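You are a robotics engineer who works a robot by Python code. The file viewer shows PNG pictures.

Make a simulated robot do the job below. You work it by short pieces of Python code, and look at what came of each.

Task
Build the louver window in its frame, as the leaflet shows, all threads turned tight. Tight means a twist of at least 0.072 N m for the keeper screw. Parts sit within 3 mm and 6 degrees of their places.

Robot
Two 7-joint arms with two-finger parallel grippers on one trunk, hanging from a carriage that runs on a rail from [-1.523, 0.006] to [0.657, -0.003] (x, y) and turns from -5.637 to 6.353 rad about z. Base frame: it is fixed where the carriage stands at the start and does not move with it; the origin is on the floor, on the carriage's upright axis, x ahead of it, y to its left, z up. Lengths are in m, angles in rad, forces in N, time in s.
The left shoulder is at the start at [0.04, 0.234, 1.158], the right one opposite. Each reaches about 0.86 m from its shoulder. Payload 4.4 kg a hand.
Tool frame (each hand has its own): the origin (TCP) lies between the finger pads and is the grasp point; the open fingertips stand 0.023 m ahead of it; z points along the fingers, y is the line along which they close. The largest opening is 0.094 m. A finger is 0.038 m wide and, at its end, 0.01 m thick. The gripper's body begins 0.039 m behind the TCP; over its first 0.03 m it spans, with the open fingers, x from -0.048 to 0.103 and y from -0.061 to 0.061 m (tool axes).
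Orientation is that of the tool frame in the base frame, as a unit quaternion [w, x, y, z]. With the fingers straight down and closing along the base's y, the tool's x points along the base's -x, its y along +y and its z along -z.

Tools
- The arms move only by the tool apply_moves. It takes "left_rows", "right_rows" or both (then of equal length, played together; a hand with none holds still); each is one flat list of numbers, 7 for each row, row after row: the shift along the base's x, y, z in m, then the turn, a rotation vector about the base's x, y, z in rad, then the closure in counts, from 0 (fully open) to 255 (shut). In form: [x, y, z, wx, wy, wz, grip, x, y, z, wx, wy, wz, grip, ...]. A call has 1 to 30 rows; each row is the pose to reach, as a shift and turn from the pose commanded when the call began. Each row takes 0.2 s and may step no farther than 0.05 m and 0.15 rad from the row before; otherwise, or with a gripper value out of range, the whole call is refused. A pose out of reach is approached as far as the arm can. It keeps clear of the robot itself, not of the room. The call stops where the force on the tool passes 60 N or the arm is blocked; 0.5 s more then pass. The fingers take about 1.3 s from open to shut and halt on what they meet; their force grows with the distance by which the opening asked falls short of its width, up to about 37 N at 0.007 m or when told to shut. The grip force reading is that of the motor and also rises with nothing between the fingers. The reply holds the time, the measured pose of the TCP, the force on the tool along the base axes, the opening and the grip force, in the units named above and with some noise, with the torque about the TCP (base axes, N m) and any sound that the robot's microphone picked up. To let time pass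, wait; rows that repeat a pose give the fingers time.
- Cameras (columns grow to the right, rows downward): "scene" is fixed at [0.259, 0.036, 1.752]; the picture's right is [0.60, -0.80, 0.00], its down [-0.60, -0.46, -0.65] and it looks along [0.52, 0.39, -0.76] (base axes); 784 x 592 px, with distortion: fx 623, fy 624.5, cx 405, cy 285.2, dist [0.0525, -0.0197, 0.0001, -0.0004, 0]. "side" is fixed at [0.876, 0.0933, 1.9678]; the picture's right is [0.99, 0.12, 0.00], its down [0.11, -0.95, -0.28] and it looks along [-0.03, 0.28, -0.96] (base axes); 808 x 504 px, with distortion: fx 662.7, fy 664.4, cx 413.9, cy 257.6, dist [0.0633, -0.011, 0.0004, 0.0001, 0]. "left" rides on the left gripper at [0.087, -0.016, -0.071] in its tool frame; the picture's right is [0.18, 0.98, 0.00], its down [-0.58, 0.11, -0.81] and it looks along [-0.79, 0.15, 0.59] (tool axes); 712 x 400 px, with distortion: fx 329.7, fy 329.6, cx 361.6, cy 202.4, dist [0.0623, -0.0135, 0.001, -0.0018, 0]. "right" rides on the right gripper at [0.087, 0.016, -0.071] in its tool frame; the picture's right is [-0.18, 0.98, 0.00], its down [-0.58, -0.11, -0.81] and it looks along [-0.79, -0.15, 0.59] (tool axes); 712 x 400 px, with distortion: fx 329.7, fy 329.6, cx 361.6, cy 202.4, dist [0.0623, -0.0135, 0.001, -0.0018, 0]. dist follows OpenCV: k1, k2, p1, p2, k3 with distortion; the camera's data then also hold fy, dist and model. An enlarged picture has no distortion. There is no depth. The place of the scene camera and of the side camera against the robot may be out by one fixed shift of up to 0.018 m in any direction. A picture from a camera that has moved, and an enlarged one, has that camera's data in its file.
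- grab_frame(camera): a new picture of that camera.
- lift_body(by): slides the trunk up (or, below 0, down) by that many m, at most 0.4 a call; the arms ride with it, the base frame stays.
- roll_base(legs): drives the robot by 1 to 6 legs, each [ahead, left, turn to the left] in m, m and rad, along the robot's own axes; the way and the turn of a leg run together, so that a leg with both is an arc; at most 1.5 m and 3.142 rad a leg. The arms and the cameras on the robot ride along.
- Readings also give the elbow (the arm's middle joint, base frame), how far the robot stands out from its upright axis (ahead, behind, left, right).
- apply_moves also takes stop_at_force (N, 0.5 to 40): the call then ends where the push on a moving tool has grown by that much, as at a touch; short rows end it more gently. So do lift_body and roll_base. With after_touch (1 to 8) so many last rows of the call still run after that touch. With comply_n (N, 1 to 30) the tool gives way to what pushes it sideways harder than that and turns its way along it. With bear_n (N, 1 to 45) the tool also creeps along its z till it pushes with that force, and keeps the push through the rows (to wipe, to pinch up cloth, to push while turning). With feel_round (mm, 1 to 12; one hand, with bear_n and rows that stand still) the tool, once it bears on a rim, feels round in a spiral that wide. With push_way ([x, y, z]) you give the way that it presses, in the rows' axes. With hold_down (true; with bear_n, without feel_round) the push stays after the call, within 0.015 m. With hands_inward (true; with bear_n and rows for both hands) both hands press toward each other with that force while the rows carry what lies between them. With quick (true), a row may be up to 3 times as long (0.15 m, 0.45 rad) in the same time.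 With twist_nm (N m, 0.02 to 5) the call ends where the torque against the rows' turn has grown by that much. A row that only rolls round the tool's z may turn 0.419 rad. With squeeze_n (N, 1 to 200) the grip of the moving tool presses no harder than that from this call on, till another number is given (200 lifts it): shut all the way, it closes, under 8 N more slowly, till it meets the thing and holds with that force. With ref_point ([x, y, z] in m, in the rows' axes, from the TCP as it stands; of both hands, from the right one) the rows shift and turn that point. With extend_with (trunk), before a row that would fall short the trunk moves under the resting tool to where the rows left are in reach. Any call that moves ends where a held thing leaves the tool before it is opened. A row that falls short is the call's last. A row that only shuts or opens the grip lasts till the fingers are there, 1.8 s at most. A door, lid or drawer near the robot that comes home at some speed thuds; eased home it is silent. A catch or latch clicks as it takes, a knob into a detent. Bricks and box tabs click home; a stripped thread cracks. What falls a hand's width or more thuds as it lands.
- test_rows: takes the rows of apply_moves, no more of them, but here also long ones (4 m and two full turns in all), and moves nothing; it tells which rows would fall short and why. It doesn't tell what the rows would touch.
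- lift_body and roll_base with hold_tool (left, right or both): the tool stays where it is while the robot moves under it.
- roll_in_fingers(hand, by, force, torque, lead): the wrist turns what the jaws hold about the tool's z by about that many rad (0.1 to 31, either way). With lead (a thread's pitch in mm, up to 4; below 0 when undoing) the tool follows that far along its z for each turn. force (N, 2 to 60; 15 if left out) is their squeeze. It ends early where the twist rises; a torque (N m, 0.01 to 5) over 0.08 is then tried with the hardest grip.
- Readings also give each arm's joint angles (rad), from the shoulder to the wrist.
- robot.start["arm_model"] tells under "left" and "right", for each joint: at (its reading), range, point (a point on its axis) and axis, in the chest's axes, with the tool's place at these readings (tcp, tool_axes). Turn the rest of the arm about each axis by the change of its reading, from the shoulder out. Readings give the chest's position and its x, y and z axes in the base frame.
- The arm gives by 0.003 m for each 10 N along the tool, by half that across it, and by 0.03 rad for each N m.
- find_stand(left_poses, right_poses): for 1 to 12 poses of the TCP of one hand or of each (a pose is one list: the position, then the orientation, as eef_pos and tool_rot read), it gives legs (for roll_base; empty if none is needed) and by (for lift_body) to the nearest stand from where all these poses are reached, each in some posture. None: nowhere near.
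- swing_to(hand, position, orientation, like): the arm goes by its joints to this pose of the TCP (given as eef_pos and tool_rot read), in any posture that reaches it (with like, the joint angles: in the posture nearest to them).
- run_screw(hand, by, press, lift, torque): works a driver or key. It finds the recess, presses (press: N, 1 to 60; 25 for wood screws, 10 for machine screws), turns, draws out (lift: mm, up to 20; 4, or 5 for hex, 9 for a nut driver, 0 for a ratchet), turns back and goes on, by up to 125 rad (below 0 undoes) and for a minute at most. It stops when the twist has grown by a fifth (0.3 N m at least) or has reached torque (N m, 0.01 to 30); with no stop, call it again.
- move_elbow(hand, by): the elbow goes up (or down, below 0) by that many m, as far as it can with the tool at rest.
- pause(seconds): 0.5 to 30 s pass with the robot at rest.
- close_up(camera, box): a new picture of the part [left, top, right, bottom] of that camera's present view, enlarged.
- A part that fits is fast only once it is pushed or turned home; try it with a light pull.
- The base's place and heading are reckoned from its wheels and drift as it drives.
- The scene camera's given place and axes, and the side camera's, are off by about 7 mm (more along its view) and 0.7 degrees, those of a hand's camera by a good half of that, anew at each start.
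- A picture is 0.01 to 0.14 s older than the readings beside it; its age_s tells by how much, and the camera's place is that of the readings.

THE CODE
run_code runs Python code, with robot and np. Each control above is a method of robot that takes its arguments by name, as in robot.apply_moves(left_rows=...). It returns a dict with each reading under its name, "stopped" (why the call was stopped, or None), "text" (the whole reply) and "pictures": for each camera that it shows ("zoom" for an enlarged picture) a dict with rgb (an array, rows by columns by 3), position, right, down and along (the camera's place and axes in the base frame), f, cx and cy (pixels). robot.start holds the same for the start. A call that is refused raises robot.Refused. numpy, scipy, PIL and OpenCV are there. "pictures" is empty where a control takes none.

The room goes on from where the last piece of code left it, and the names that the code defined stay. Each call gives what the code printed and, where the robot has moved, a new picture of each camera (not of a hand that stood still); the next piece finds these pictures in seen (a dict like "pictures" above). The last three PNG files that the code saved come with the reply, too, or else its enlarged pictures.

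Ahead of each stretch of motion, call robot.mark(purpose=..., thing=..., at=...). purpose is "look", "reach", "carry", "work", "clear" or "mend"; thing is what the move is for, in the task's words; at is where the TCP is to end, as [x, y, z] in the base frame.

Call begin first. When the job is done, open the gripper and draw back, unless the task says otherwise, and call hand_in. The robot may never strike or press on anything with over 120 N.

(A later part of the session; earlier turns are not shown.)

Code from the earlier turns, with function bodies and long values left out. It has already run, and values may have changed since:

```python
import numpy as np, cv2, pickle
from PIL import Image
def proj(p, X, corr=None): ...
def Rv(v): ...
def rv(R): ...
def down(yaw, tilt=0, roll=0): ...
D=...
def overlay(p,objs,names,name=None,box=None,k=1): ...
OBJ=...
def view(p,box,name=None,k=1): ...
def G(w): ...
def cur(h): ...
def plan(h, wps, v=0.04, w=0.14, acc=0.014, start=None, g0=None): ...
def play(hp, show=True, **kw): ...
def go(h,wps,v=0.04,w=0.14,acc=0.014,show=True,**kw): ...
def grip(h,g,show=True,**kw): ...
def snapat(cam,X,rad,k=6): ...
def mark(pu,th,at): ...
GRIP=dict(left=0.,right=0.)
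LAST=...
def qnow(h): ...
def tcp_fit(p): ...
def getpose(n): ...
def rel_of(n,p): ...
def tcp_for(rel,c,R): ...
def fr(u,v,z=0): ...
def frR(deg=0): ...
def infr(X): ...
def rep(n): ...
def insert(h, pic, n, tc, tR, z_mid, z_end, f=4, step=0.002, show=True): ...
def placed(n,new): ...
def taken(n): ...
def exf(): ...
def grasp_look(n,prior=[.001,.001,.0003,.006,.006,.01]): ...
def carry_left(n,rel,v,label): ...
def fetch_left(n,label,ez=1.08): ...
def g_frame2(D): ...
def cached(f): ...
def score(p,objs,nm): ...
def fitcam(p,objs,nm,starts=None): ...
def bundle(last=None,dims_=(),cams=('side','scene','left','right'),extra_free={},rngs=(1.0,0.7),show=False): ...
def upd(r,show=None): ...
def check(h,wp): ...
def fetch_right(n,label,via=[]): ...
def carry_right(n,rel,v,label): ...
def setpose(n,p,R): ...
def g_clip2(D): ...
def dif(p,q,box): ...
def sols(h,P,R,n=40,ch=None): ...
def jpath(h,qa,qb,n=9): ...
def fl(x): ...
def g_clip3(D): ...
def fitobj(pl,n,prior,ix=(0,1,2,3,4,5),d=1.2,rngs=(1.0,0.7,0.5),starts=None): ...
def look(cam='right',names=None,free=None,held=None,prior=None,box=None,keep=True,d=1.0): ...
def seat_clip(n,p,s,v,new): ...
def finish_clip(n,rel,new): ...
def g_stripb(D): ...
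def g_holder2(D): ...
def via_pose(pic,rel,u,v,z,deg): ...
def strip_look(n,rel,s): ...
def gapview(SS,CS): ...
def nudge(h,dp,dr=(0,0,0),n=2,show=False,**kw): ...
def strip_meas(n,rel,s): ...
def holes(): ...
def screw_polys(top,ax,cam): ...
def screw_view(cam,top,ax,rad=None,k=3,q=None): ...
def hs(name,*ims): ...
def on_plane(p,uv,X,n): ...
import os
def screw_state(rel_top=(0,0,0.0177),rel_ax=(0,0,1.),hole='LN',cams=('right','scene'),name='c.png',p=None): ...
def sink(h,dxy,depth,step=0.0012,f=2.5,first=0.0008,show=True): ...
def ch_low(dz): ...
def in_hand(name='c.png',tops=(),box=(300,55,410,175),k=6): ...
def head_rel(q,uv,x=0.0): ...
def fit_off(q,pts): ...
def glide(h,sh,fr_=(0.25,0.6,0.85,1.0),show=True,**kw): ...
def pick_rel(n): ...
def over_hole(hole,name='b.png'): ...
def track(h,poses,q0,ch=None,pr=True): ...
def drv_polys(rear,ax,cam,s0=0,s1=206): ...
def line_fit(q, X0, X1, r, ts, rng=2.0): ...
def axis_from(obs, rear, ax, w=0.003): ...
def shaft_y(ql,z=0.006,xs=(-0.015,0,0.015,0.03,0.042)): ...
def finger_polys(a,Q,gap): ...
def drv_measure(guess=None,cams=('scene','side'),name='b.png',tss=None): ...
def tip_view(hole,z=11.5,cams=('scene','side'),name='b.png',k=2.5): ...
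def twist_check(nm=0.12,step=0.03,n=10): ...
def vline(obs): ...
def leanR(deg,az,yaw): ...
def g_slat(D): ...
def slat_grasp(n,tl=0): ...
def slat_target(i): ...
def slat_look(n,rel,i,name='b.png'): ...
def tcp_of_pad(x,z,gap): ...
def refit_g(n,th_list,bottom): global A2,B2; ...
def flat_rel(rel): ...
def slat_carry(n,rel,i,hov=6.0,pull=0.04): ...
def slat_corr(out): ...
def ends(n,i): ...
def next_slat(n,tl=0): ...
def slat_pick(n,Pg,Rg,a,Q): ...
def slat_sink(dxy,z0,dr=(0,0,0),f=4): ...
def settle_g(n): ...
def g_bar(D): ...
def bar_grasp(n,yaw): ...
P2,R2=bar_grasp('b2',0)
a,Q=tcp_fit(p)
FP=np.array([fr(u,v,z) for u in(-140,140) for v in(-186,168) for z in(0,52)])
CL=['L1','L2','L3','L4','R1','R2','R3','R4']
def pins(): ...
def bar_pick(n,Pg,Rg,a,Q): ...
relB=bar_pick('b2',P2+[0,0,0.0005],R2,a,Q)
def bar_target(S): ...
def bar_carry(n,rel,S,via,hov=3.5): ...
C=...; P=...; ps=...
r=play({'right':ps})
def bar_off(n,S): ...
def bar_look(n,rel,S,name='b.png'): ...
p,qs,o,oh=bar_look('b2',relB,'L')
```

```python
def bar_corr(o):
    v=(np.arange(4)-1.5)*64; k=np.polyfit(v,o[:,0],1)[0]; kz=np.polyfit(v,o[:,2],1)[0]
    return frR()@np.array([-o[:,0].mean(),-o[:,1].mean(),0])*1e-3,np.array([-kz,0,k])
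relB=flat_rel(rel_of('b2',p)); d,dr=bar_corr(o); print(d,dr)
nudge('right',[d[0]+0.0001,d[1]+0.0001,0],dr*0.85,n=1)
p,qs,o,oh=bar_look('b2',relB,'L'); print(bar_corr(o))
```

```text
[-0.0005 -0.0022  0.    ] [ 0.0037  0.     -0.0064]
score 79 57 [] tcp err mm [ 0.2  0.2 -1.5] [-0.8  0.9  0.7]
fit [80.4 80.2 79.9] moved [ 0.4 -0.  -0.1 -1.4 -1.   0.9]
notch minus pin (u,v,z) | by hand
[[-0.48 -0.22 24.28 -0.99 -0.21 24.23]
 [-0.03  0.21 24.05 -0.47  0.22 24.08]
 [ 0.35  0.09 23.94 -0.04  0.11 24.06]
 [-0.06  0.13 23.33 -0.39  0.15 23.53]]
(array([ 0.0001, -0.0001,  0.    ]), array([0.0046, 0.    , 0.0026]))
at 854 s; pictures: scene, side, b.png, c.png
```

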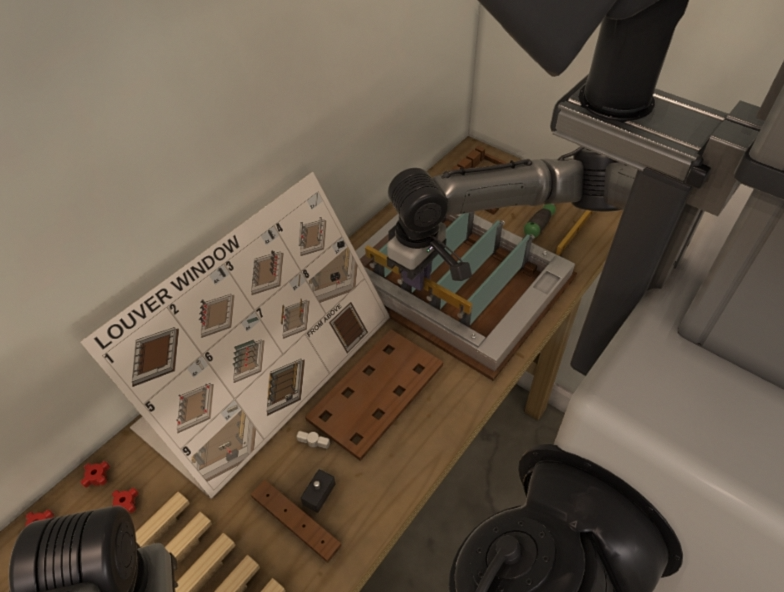

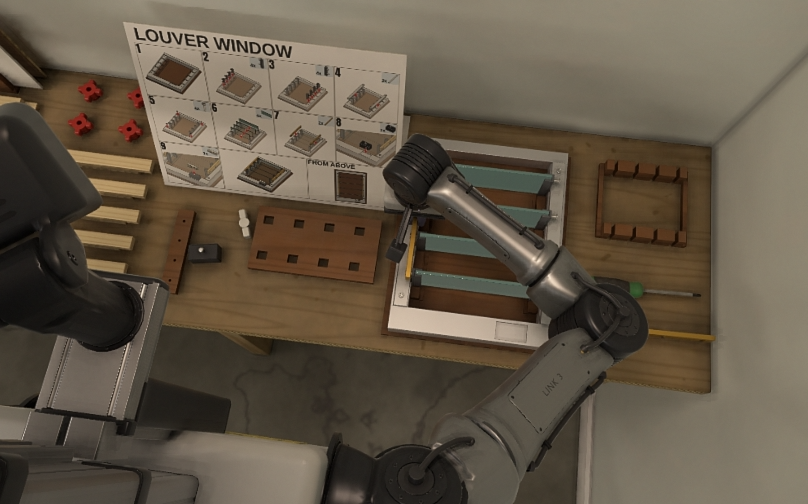

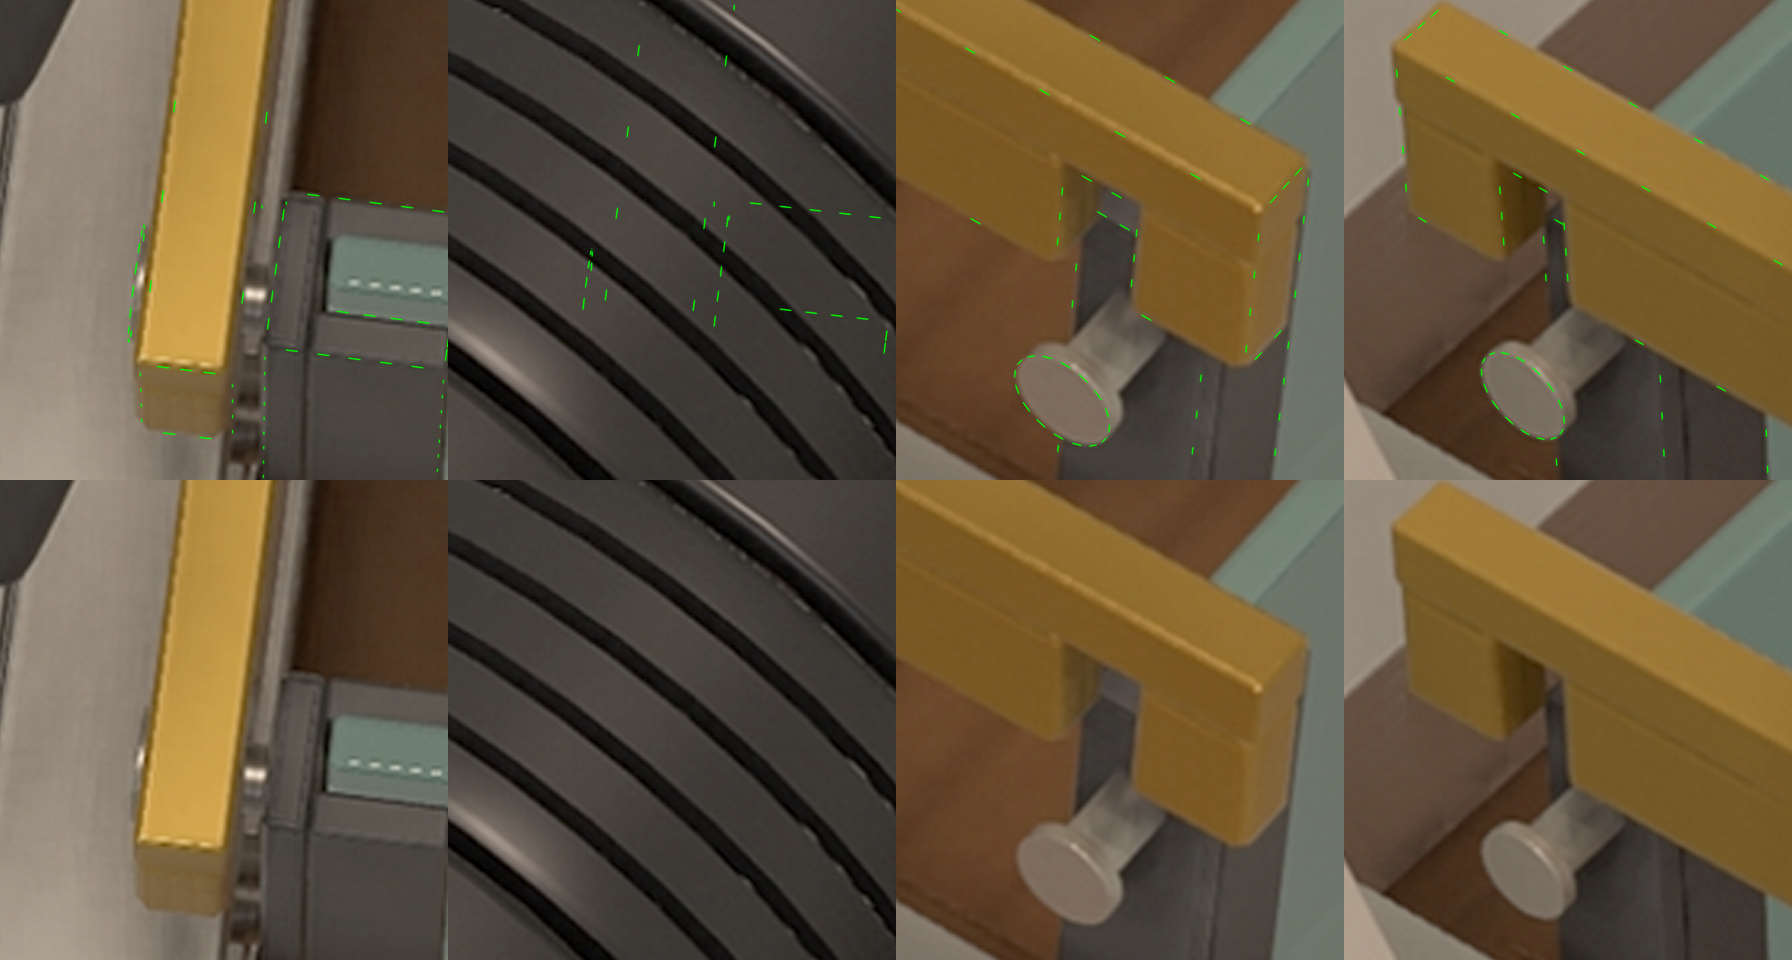

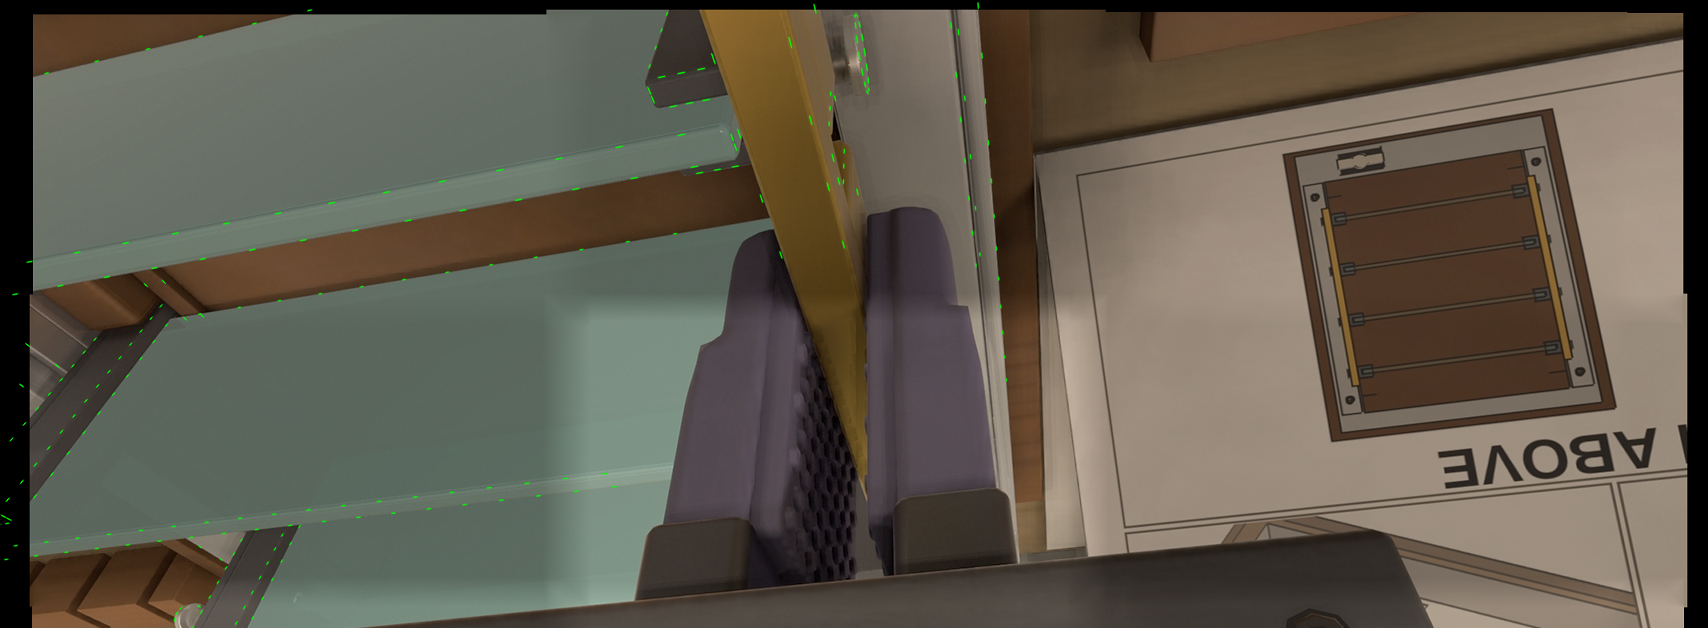

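```python
def bar_sink(dxy,z0,dr=(0,0,0),f=3):
    z=list(np.arange(0.001,z0-0.0085,0.0015))+list(np.arange(z0-0.008,z0+0.0021,0.002)); rows=[]
    for zz in z: rows+=[float(dxy[0]),float(dxy[1]),-float(zz),*[float(x) for x in dr],255.]
    return upd(robot.apply_moves(right_rows=rows,stop_at_force=f),'right')
r=bar_sink([0.0002,0.0],0.0239,dr=(0.002,0,0.0015))
p,qs,o,oh=bar_look('b2',relB,'L')
```

```text
R t 858.5 p [0.8459 0.4618 0.9303] yaw -90.16 z [-0.003  0.003 -1.   ] F [0.6, -0.7, -0.2] M [-0.02, -0.05, -0.01] gap 0.0079 gf 36.9 q [ 0.86  0.69 -1.12  1.9   1.06 -1.69  1.03] el [1.11 0.27 1.07]
  stopped: stopped in row 16 (right hand): the force on the tool changed by as much as was asked {}
score 45 31 [] tcp err mm [-0.1 -1.1 -1.5] [ 0.8  2.8 -1.2]
fit [66.2 66.1 65.8] moved [ 0.3  0.2 -0.3 -2.  -0.5 -0.1]
notch minus pin (u,v,z) | by hand
[[ 0.21 -0.82 -0.77 -0.08 -1.   -0.7 ]
 [ 0.67 -0.39 -0.67  0.37 -0.57 -0.47]
 [ 1.05 -0.51 -0.45  0.75 -0.68 -0.12]
 [ 0.64 -0.47 -0.74  0.34 -0.64 -0.28]]
at 859 s; pictures: scene, right, side, b.png, c.png
```

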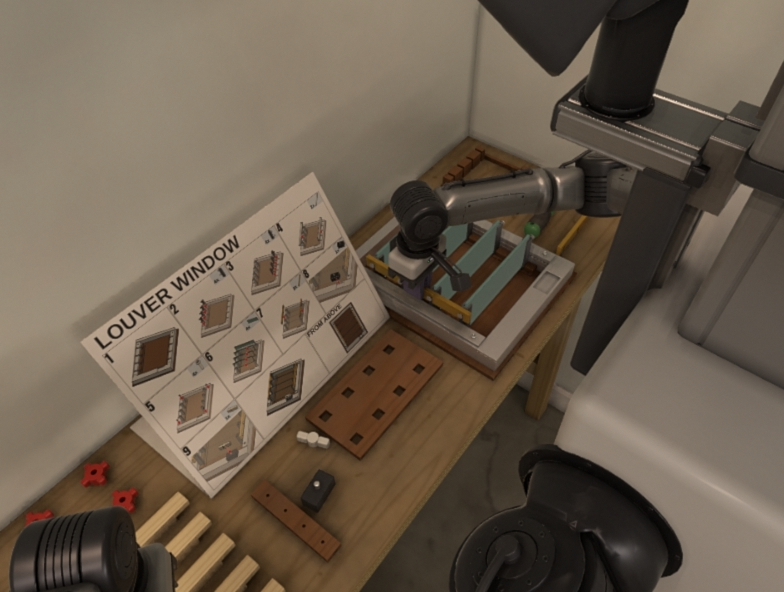

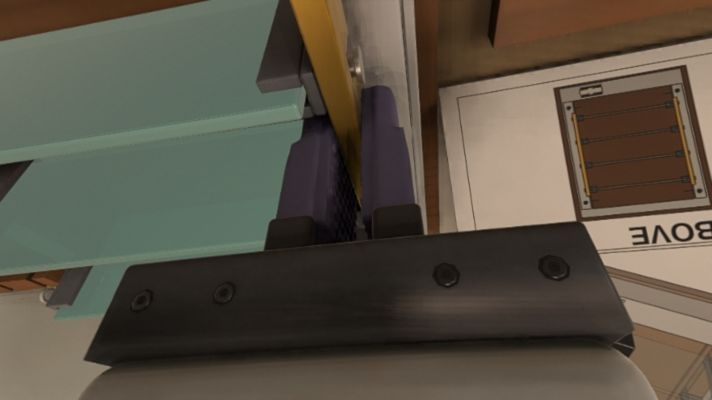

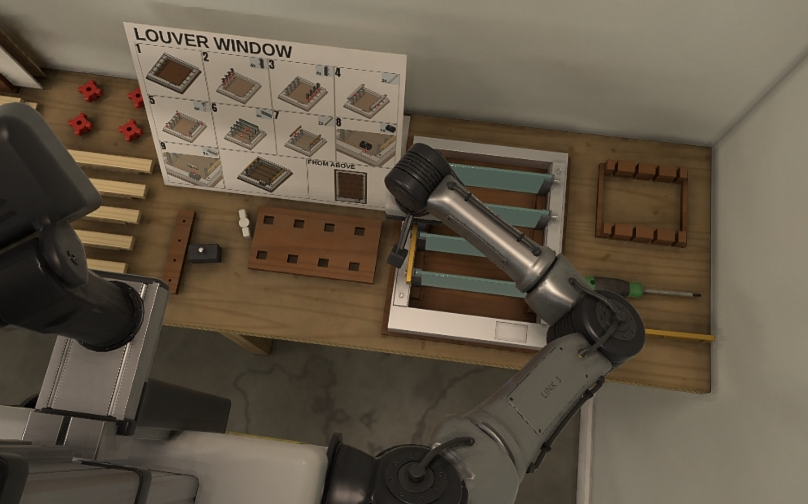

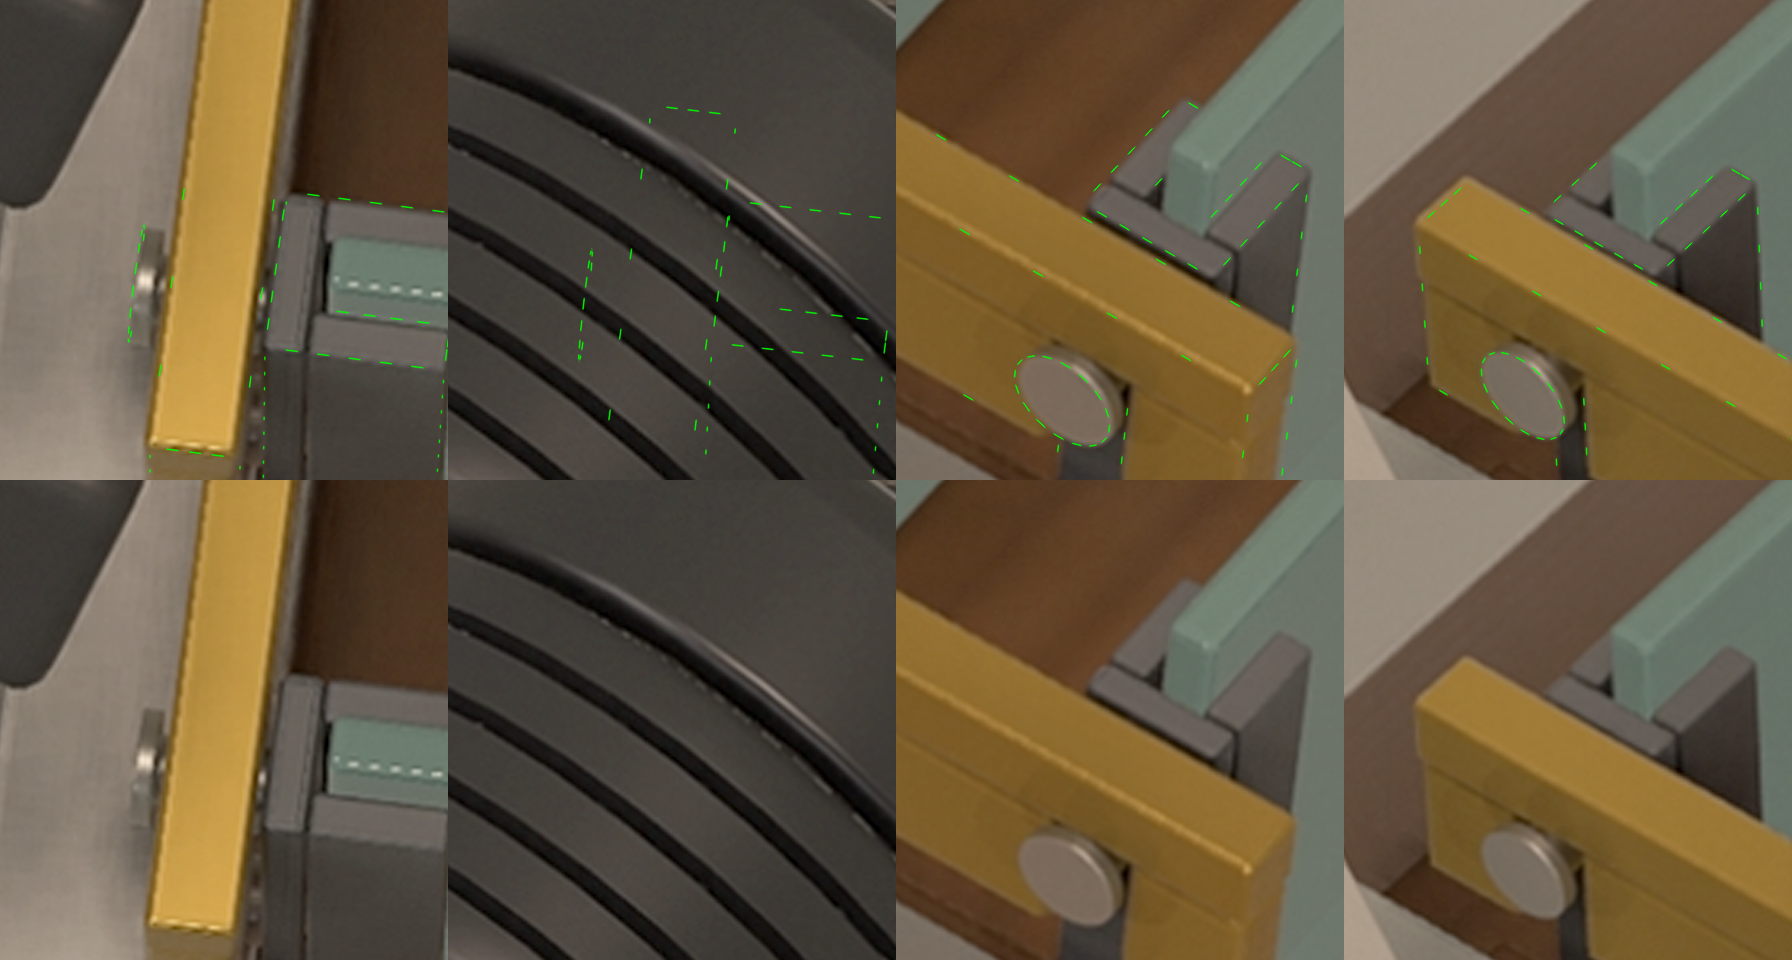

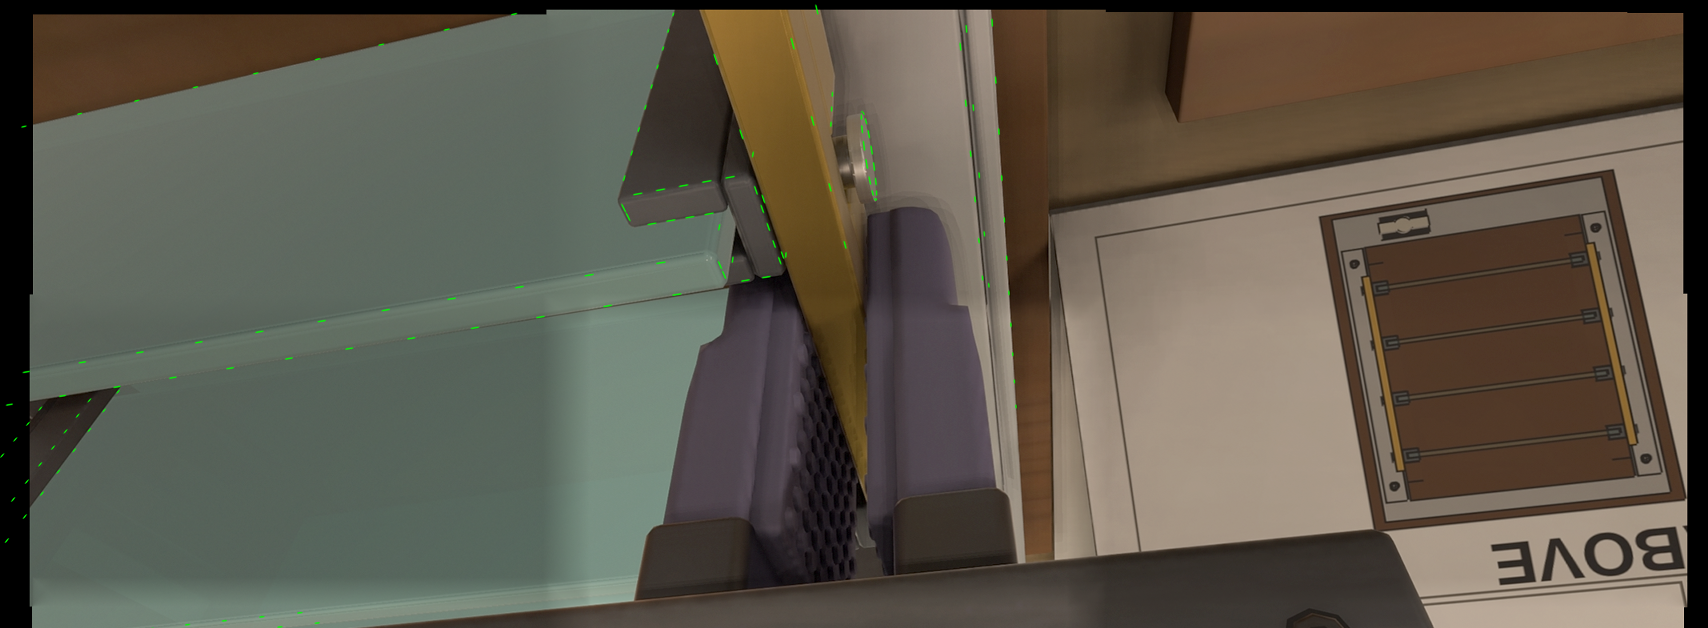

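```python
P1,R1=bar_grasp('b1',-180)
p0,R0=cur('right'); Hh=P1+[0,0,0.036]
wp=[(np.r_[p0[:2],0.976],None,None,0.018,0.022),(np.array([1.03,0.395,0.976]),down(-133),G(0.02),0.04),(np.r_[Hh[:2]+[-0.03,0.008],0.97],R1,G(0.02),0.04),(Hh+[0,0,0.012],R1,G(0.02),0.01),(Hh,R1,G(0.02),0,0.012)]
ps=plan('right',wp); print(np.array([a for a,b,g in ps]).round(3))
check('right',wp)
mark('clear','link bar',wp[0][0]); grip('right',G(0.02),show=False)
mark('reach','link bar',P1); go('right',wp)
p=look('right'); a,Q=tcp_fit(p); print('to go',((P1-a)*1e3).round(1),(rv(R1@Q.T)*1e3).round(1))
overlay(p,OBJ,p['names'],'c.png',None,0.8)
```

```text
[[0.846 0.462 0.94 ]
 [0.846 0.462 0.96 ]
 [0.856 0.458 0.975]
 [0.884 0.448 0.976]
 [0.918 0.436 0.976]
 [0.951 0.424 0.976]
 [0.984 0.412 0.976]
 [1.017 0.4   0.976]
 [1.05  0.389 0.975]
 [1.082 0.379 0.974]
 [1.113 0.37  0.973]
 [1.145 0.36  0.972]
 [1.177 0.35  0.971]
 [1.206 0.341 0.966]
 [1.231 0.334 0.946]
 [1.243 0.331 0.923]
 [1.248 0.329 0.91 ]
 [1.248 0.329 0.902]]
R t 863.3 p [1.2479 0.3291 0.899 ] yaw -178.85 z [ 0.    -0.004 -1.   ] F [-0.7, 0.1, 0.0] M [-0.01, -0.01, -0.01] gap 0.0196 gf 0.1 q [ 0.35  1.56 -0.91  1.72  1.47 -1.02  1.71] el [1.26 0.05 1.24]
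score 10 3 [] tcp err mm [ 0.5 -0.2 -0.6] [-1.4 -0.4  0.8]
to go [ -0.1   0.3 -32.8] [5.4 0.5 1.4]
at 863 s; pictures: scene, right, side, c.png
```

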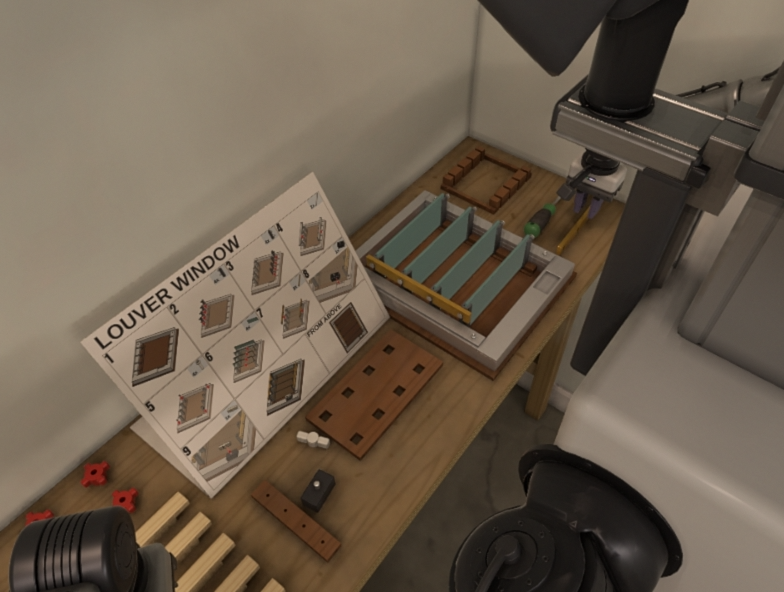

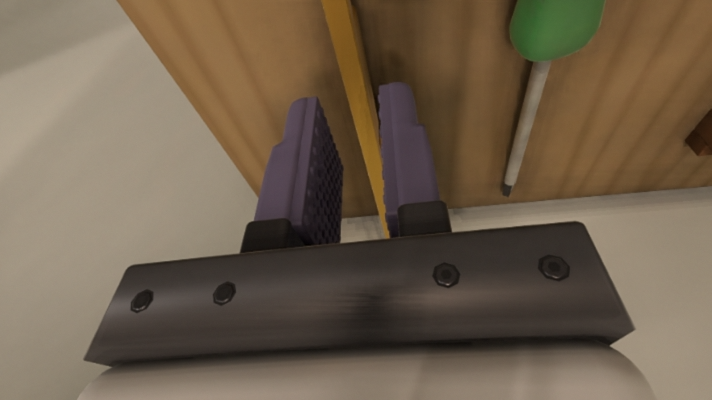

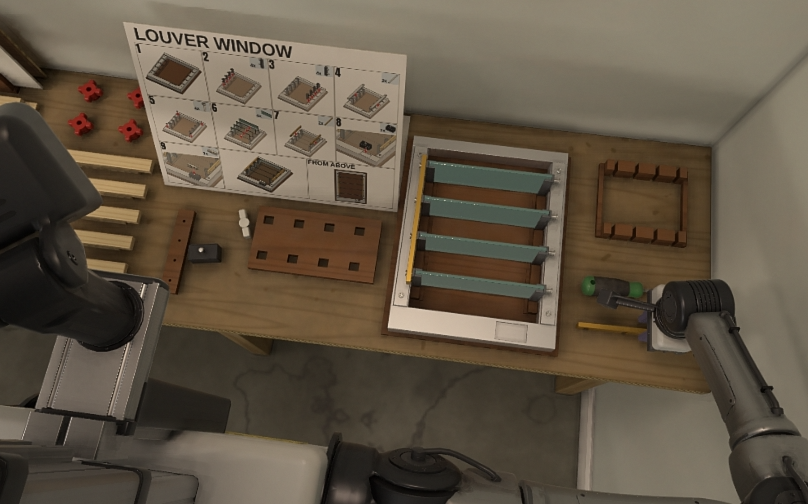

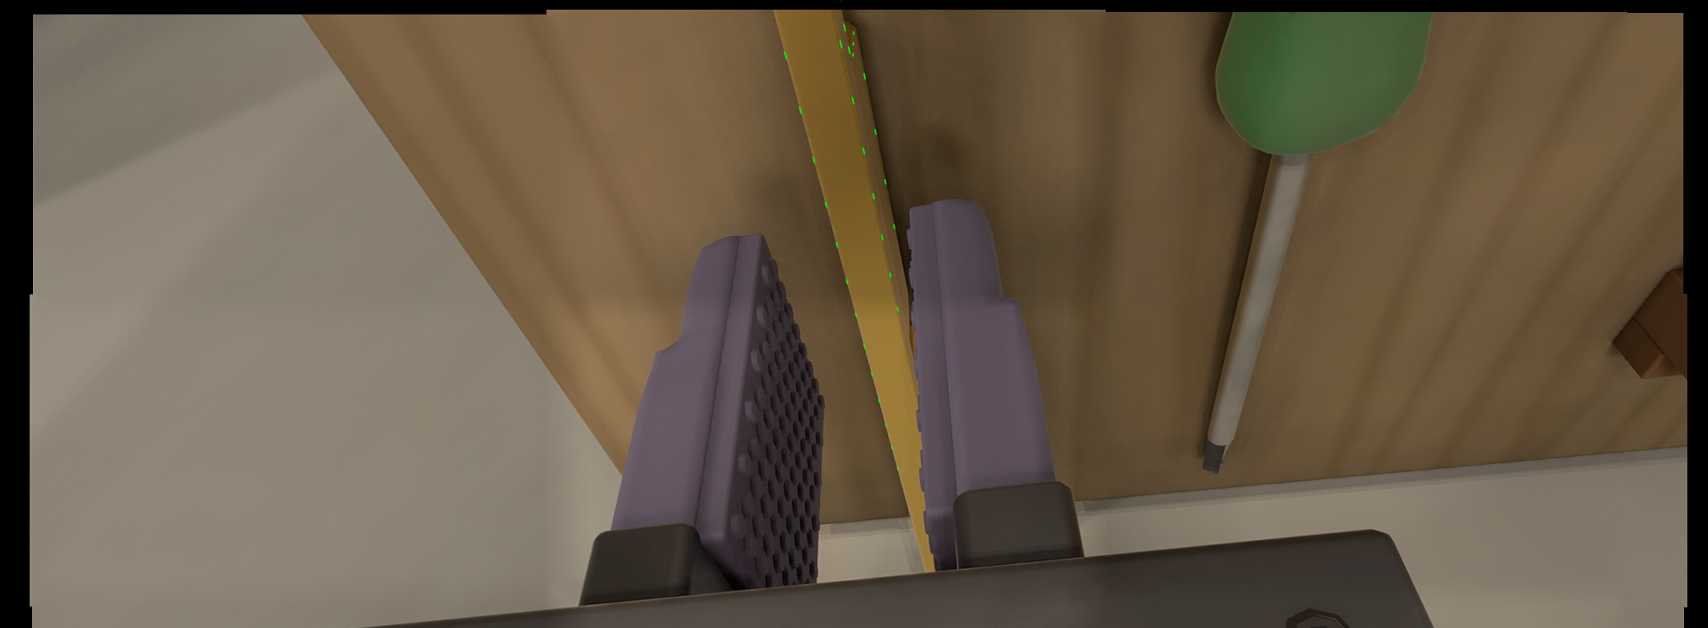

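```python
FA=snapat('side',FP,6); FB=snapat('scene',FP,6)
for q in(FA,FB): q['there']=set(OBJ)
s=fitobj([FA,FB],'b2',[0.001,0.001,0.001,0.01,0.004,0.004],d=0.7); print(bar_off('b2','L').round(2))
for n in('g1','g2','g3','g4'): s=fitobj([FA,FB],n,[0.001,0.001,0.001,0.01,0.004,0.004],d=0.6); print(n,infr(getpose(n)[0]).round(2),OBJ[n][1][3:].round(3))
for n in CL: s=fitobj([FA,FB],n,[0.0006,0.0006,0.0003,0.008,0.008,0.01],d=0.6)
pins()
relB=bar_pick('b1',P1+[0,0,0.0005],R1,a,Q)
```

```text
[[-0.53 -1.15  0.13]
 [ 0.   -0.72  0.13]
 [ 0.45 -0.83  0.25]
 [ 0.11 -0.79 -0.14]]
g1 [ 0.24 96.95 49.39] [-0.004 -0.003 -0.003]
g2 [ 0.   32.24 49.58] [-0.005 -0.001 -0.007]
g3 [  0.14 -32.18  49.91] [-0.004 -0.    -0.001]
g4 [  0.78 -95.97  49.55] [-0.004 -0.001 -0.005]
L1 [-107.57  -95.86   32.21] [-119.55  -95.85   32.24] [-0.001  0.002  3.135]
L2 [-108.21  -32.21   32.28] [-120.18  -32.2    32.26] [ 0.003 -0.002  3.136]
L3 [-108.46   32.01   32.08] [-120.43   31.99   32.07] [ 0.003 -0.001  3.138]
L4 [-108.34   95.93   32.26] [-120.31   95.84   32.27] [0.003 0.001 3.144]
R1 [108.72 -96.22  32.43] [120.69 -96.15  32.45] [ 0.001 -0.001  0.001]
R2 [108.53 -31.8   32.39] [120.5  -31.69  32.4 ] [ 0.    -0.001  0.004]
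R3 [108.65  32.1   32.43] [120.62  32.18  32.45] [ 0.001 -0.001  0.002]
R4 [108.36  96.48  32.71] [120.33  96.65  32.73] [ 0.003 -0.002  0.009]
R t 864.7 p [1.2473 0.3288 0.8678] yaw -178.74 z [-0.006  0.002 -1.   ] F [-0.6, 0.5, -0.8] M [-0.02, -0.01, 0.01] gap 0.0196 gf 0.0 q [ 0.33  1.5  -0.93  1.67  1.44 -0.98  1.71] el [1.26 0.06 1.22]
score 10 1 [] tcp err mm [-0.6 -0.2 -1.6] [-0.6 -1.5 -1.1]
rel [-1.6  0.5  4.5] [[-1.     0.001  0.004]
 [ 0.001  1.     0.001]
 [-0.004  0.001 -1.   ]]
R t 865.6 p [1.2471 0.3287 0.8678] yaw -178.63 z [ 0.004  0.008 -1.   ] F [-1.3, 0.4, 0.5] M [0.02, 0.0, 0.03] gap 0.0076 gf 36.9 q [ 0.33  1.51 -0.93  1.67  1.42 -0.97  1.72] el [1.26 0.06 1.22]
  stopped: None {'right_mean force': [-0.08, 0.29, 0.09]}
at 866 s; pictures: scene, right, side, 2309_zoom.png, 2310_zoom.png, 2311_zoom.png
```

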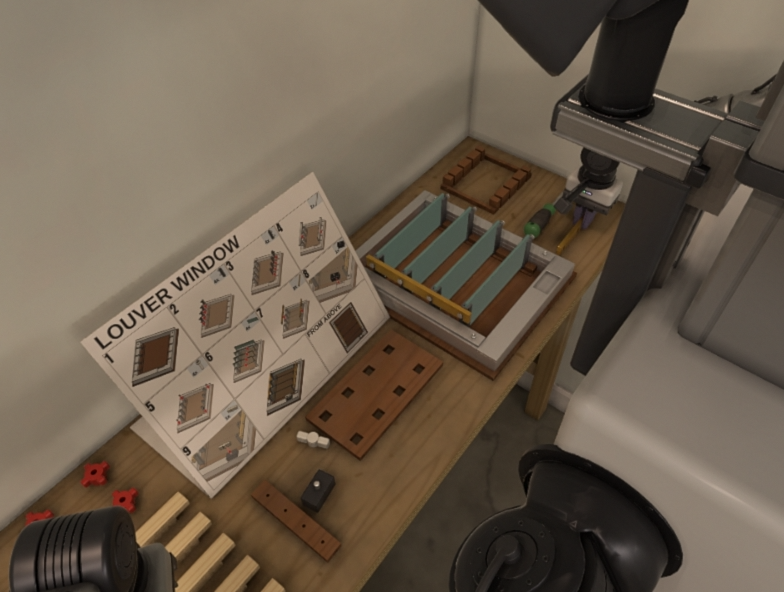

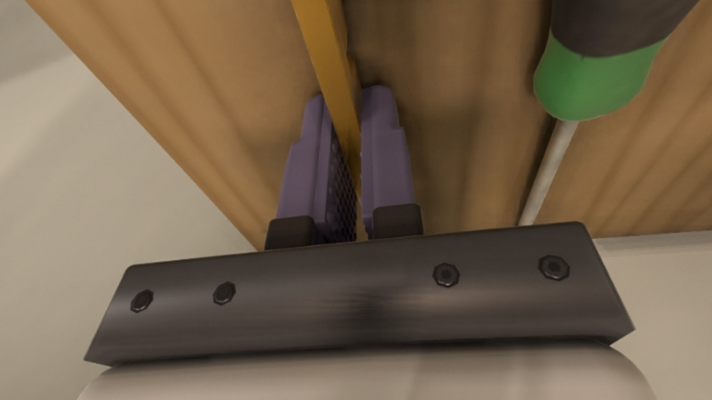

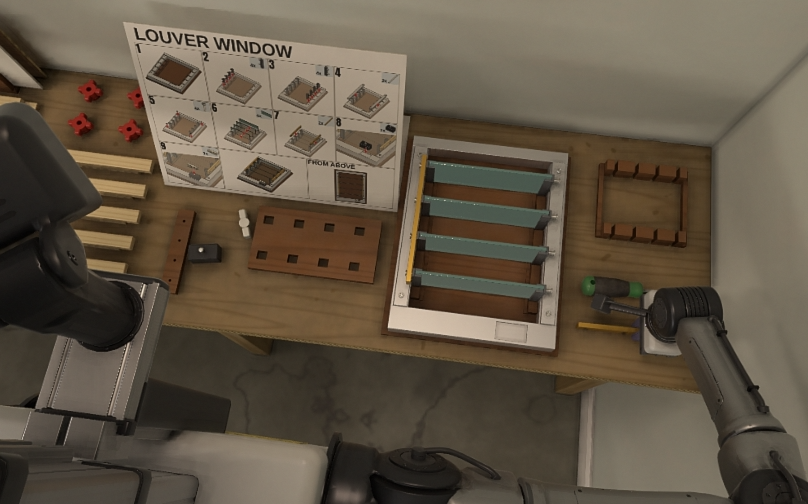

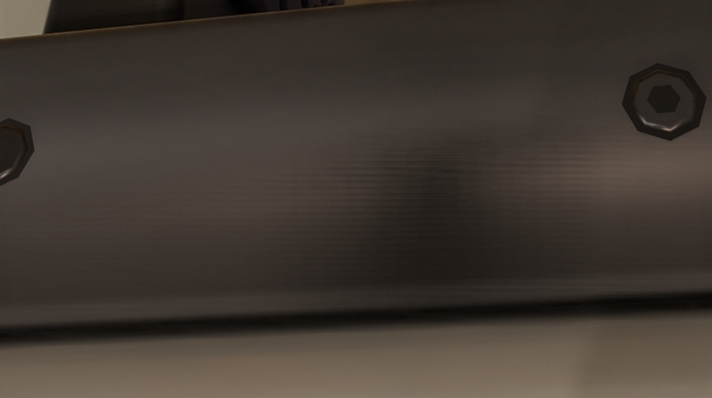

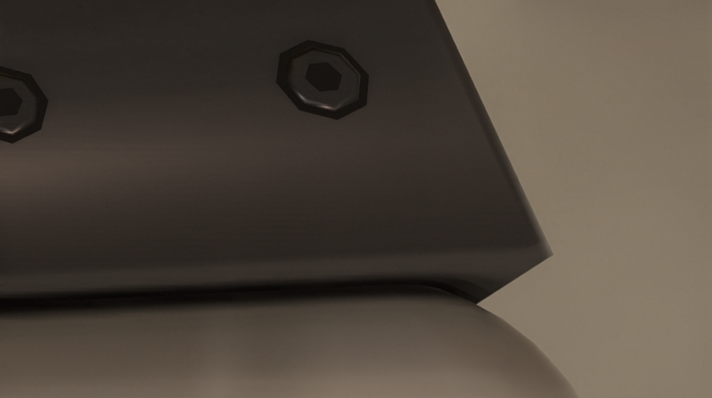

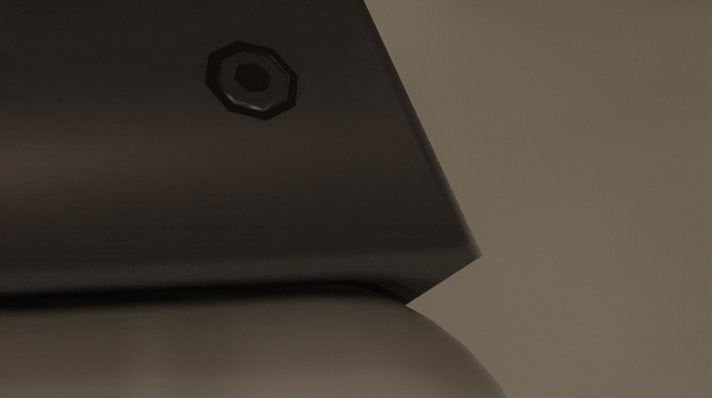

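```python
ps,P,R,C=bar_carry('b1',relB,'R',lambda p0,R0,zc:[(p0+[-0.005,0,0.02],None,None,0.005,0.008),(np.r_[p0[:2]+[-0.018,0.004],zc],None,None,0.025),(np.array([1.165,0.385,zc]),down(-142),None,0.04),(np.array([1.09,0.45,zc]),down(-92),None,0.02)],hov=4.0)
assert C[...,0].max()<1.3605
mark('carry','link bar',P-[0,0,0.026]); r=play({'right':ps}); assert not r['stopped']
p,qs,o,oh=bar_look('b1',relB,'R'); print(bar_corr(o))
```

```text
[1.136 0.326 0.847 1.359 0.332 0.849] -179
[1.134 0.326 0.854 1.357 0.332 0.856] -179
[1.132 0.326 0.862 1.355 0.332 0.864] -179
[1.13  0.327 0.876 1.353 0.332 0.877] -179
[1.127 0.328 0.897 1.35  0.333 0.899] -179
[1.123 0.329 0.925 1.346 0.335 0.927] -179
[1.112 0.33  0.946 1.335 0.349 0.948] -175
[1.102 0.325 0.949 1.32  0.373 0.951] -167
[1.093 0.322 0.949 1.302 0.4   0.951] -160
[1.085 0.319 0.949 1.282 0.426 0.95 ] -152
[1.079 0.318 0.949 1.259 0.45  0.95 ] -144
[1.077 0.316 0.949 1.237 0.472 0.95 ] -136
[1.076 0.317 0.949 1.213 0.493 0.95 ] -128
[1.077 0.318 0.949 1.188 0.512 0.95 ] -120
[1.079 0.322 0.949 1.163 0.529 0.95 ] -112
[1.081 0.328 0.949 1.135 0.545 0.95 ] -104
[1.085 0.334 0.949 1.111 0.556 0.95 ] -97
[1.086 0.339 0.949 1.093 0.563 0.95 ] -92
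[1.076 0.347 0.949 1.078 0.57  0.949] -91
[1.072 0.349 0.943 1.073 0.572 0.943] -90
[1.072 0.349 0.935 1.073 0.573 0.935] -90
[1.072 0.349 0.929 1.073 0.573 0.929] -90
R t 870.3 p [1.0736 0.4605 0.9584] yaw -90.40 z [ 0.004  0.004 -1.   ] F [-0.6, -0.8, 6.1] M [0.2, -0.04, 0.05] gap 0.0073 gf 37.5 q [ 0.72  1.11 -0.85  1.81  1.22 -1.58  0.55] el [1.22 0.17 1.13]
score 34 31 [] tcp err mm [ 0.3 -1.  -0.9] [ 1.  -1.8 -5.7]
fit [41.3 37.9 37.7] moved [-0.1  0.2  0.2 -0.7  0.4  1.3]
notch minus pin (u,v,z) | by hand
[[ 0.96  0.96 27.86  0.96  0.81 27.59]
 [ 1.55  0.52 28.49  1.63  0.37 28.26]
 [ 1.84  0.63 29.01  1.99  0.48 28.84]
 [ 2.54  0.2  29.31  2.78  0.05 29.18]]
(array([-0.0017, -0.0006,  0.    ]), array([-0.0076,  0.    ,  0.0078]))
at 870 s; pictures: scene, right, side, b.png, c.png
```

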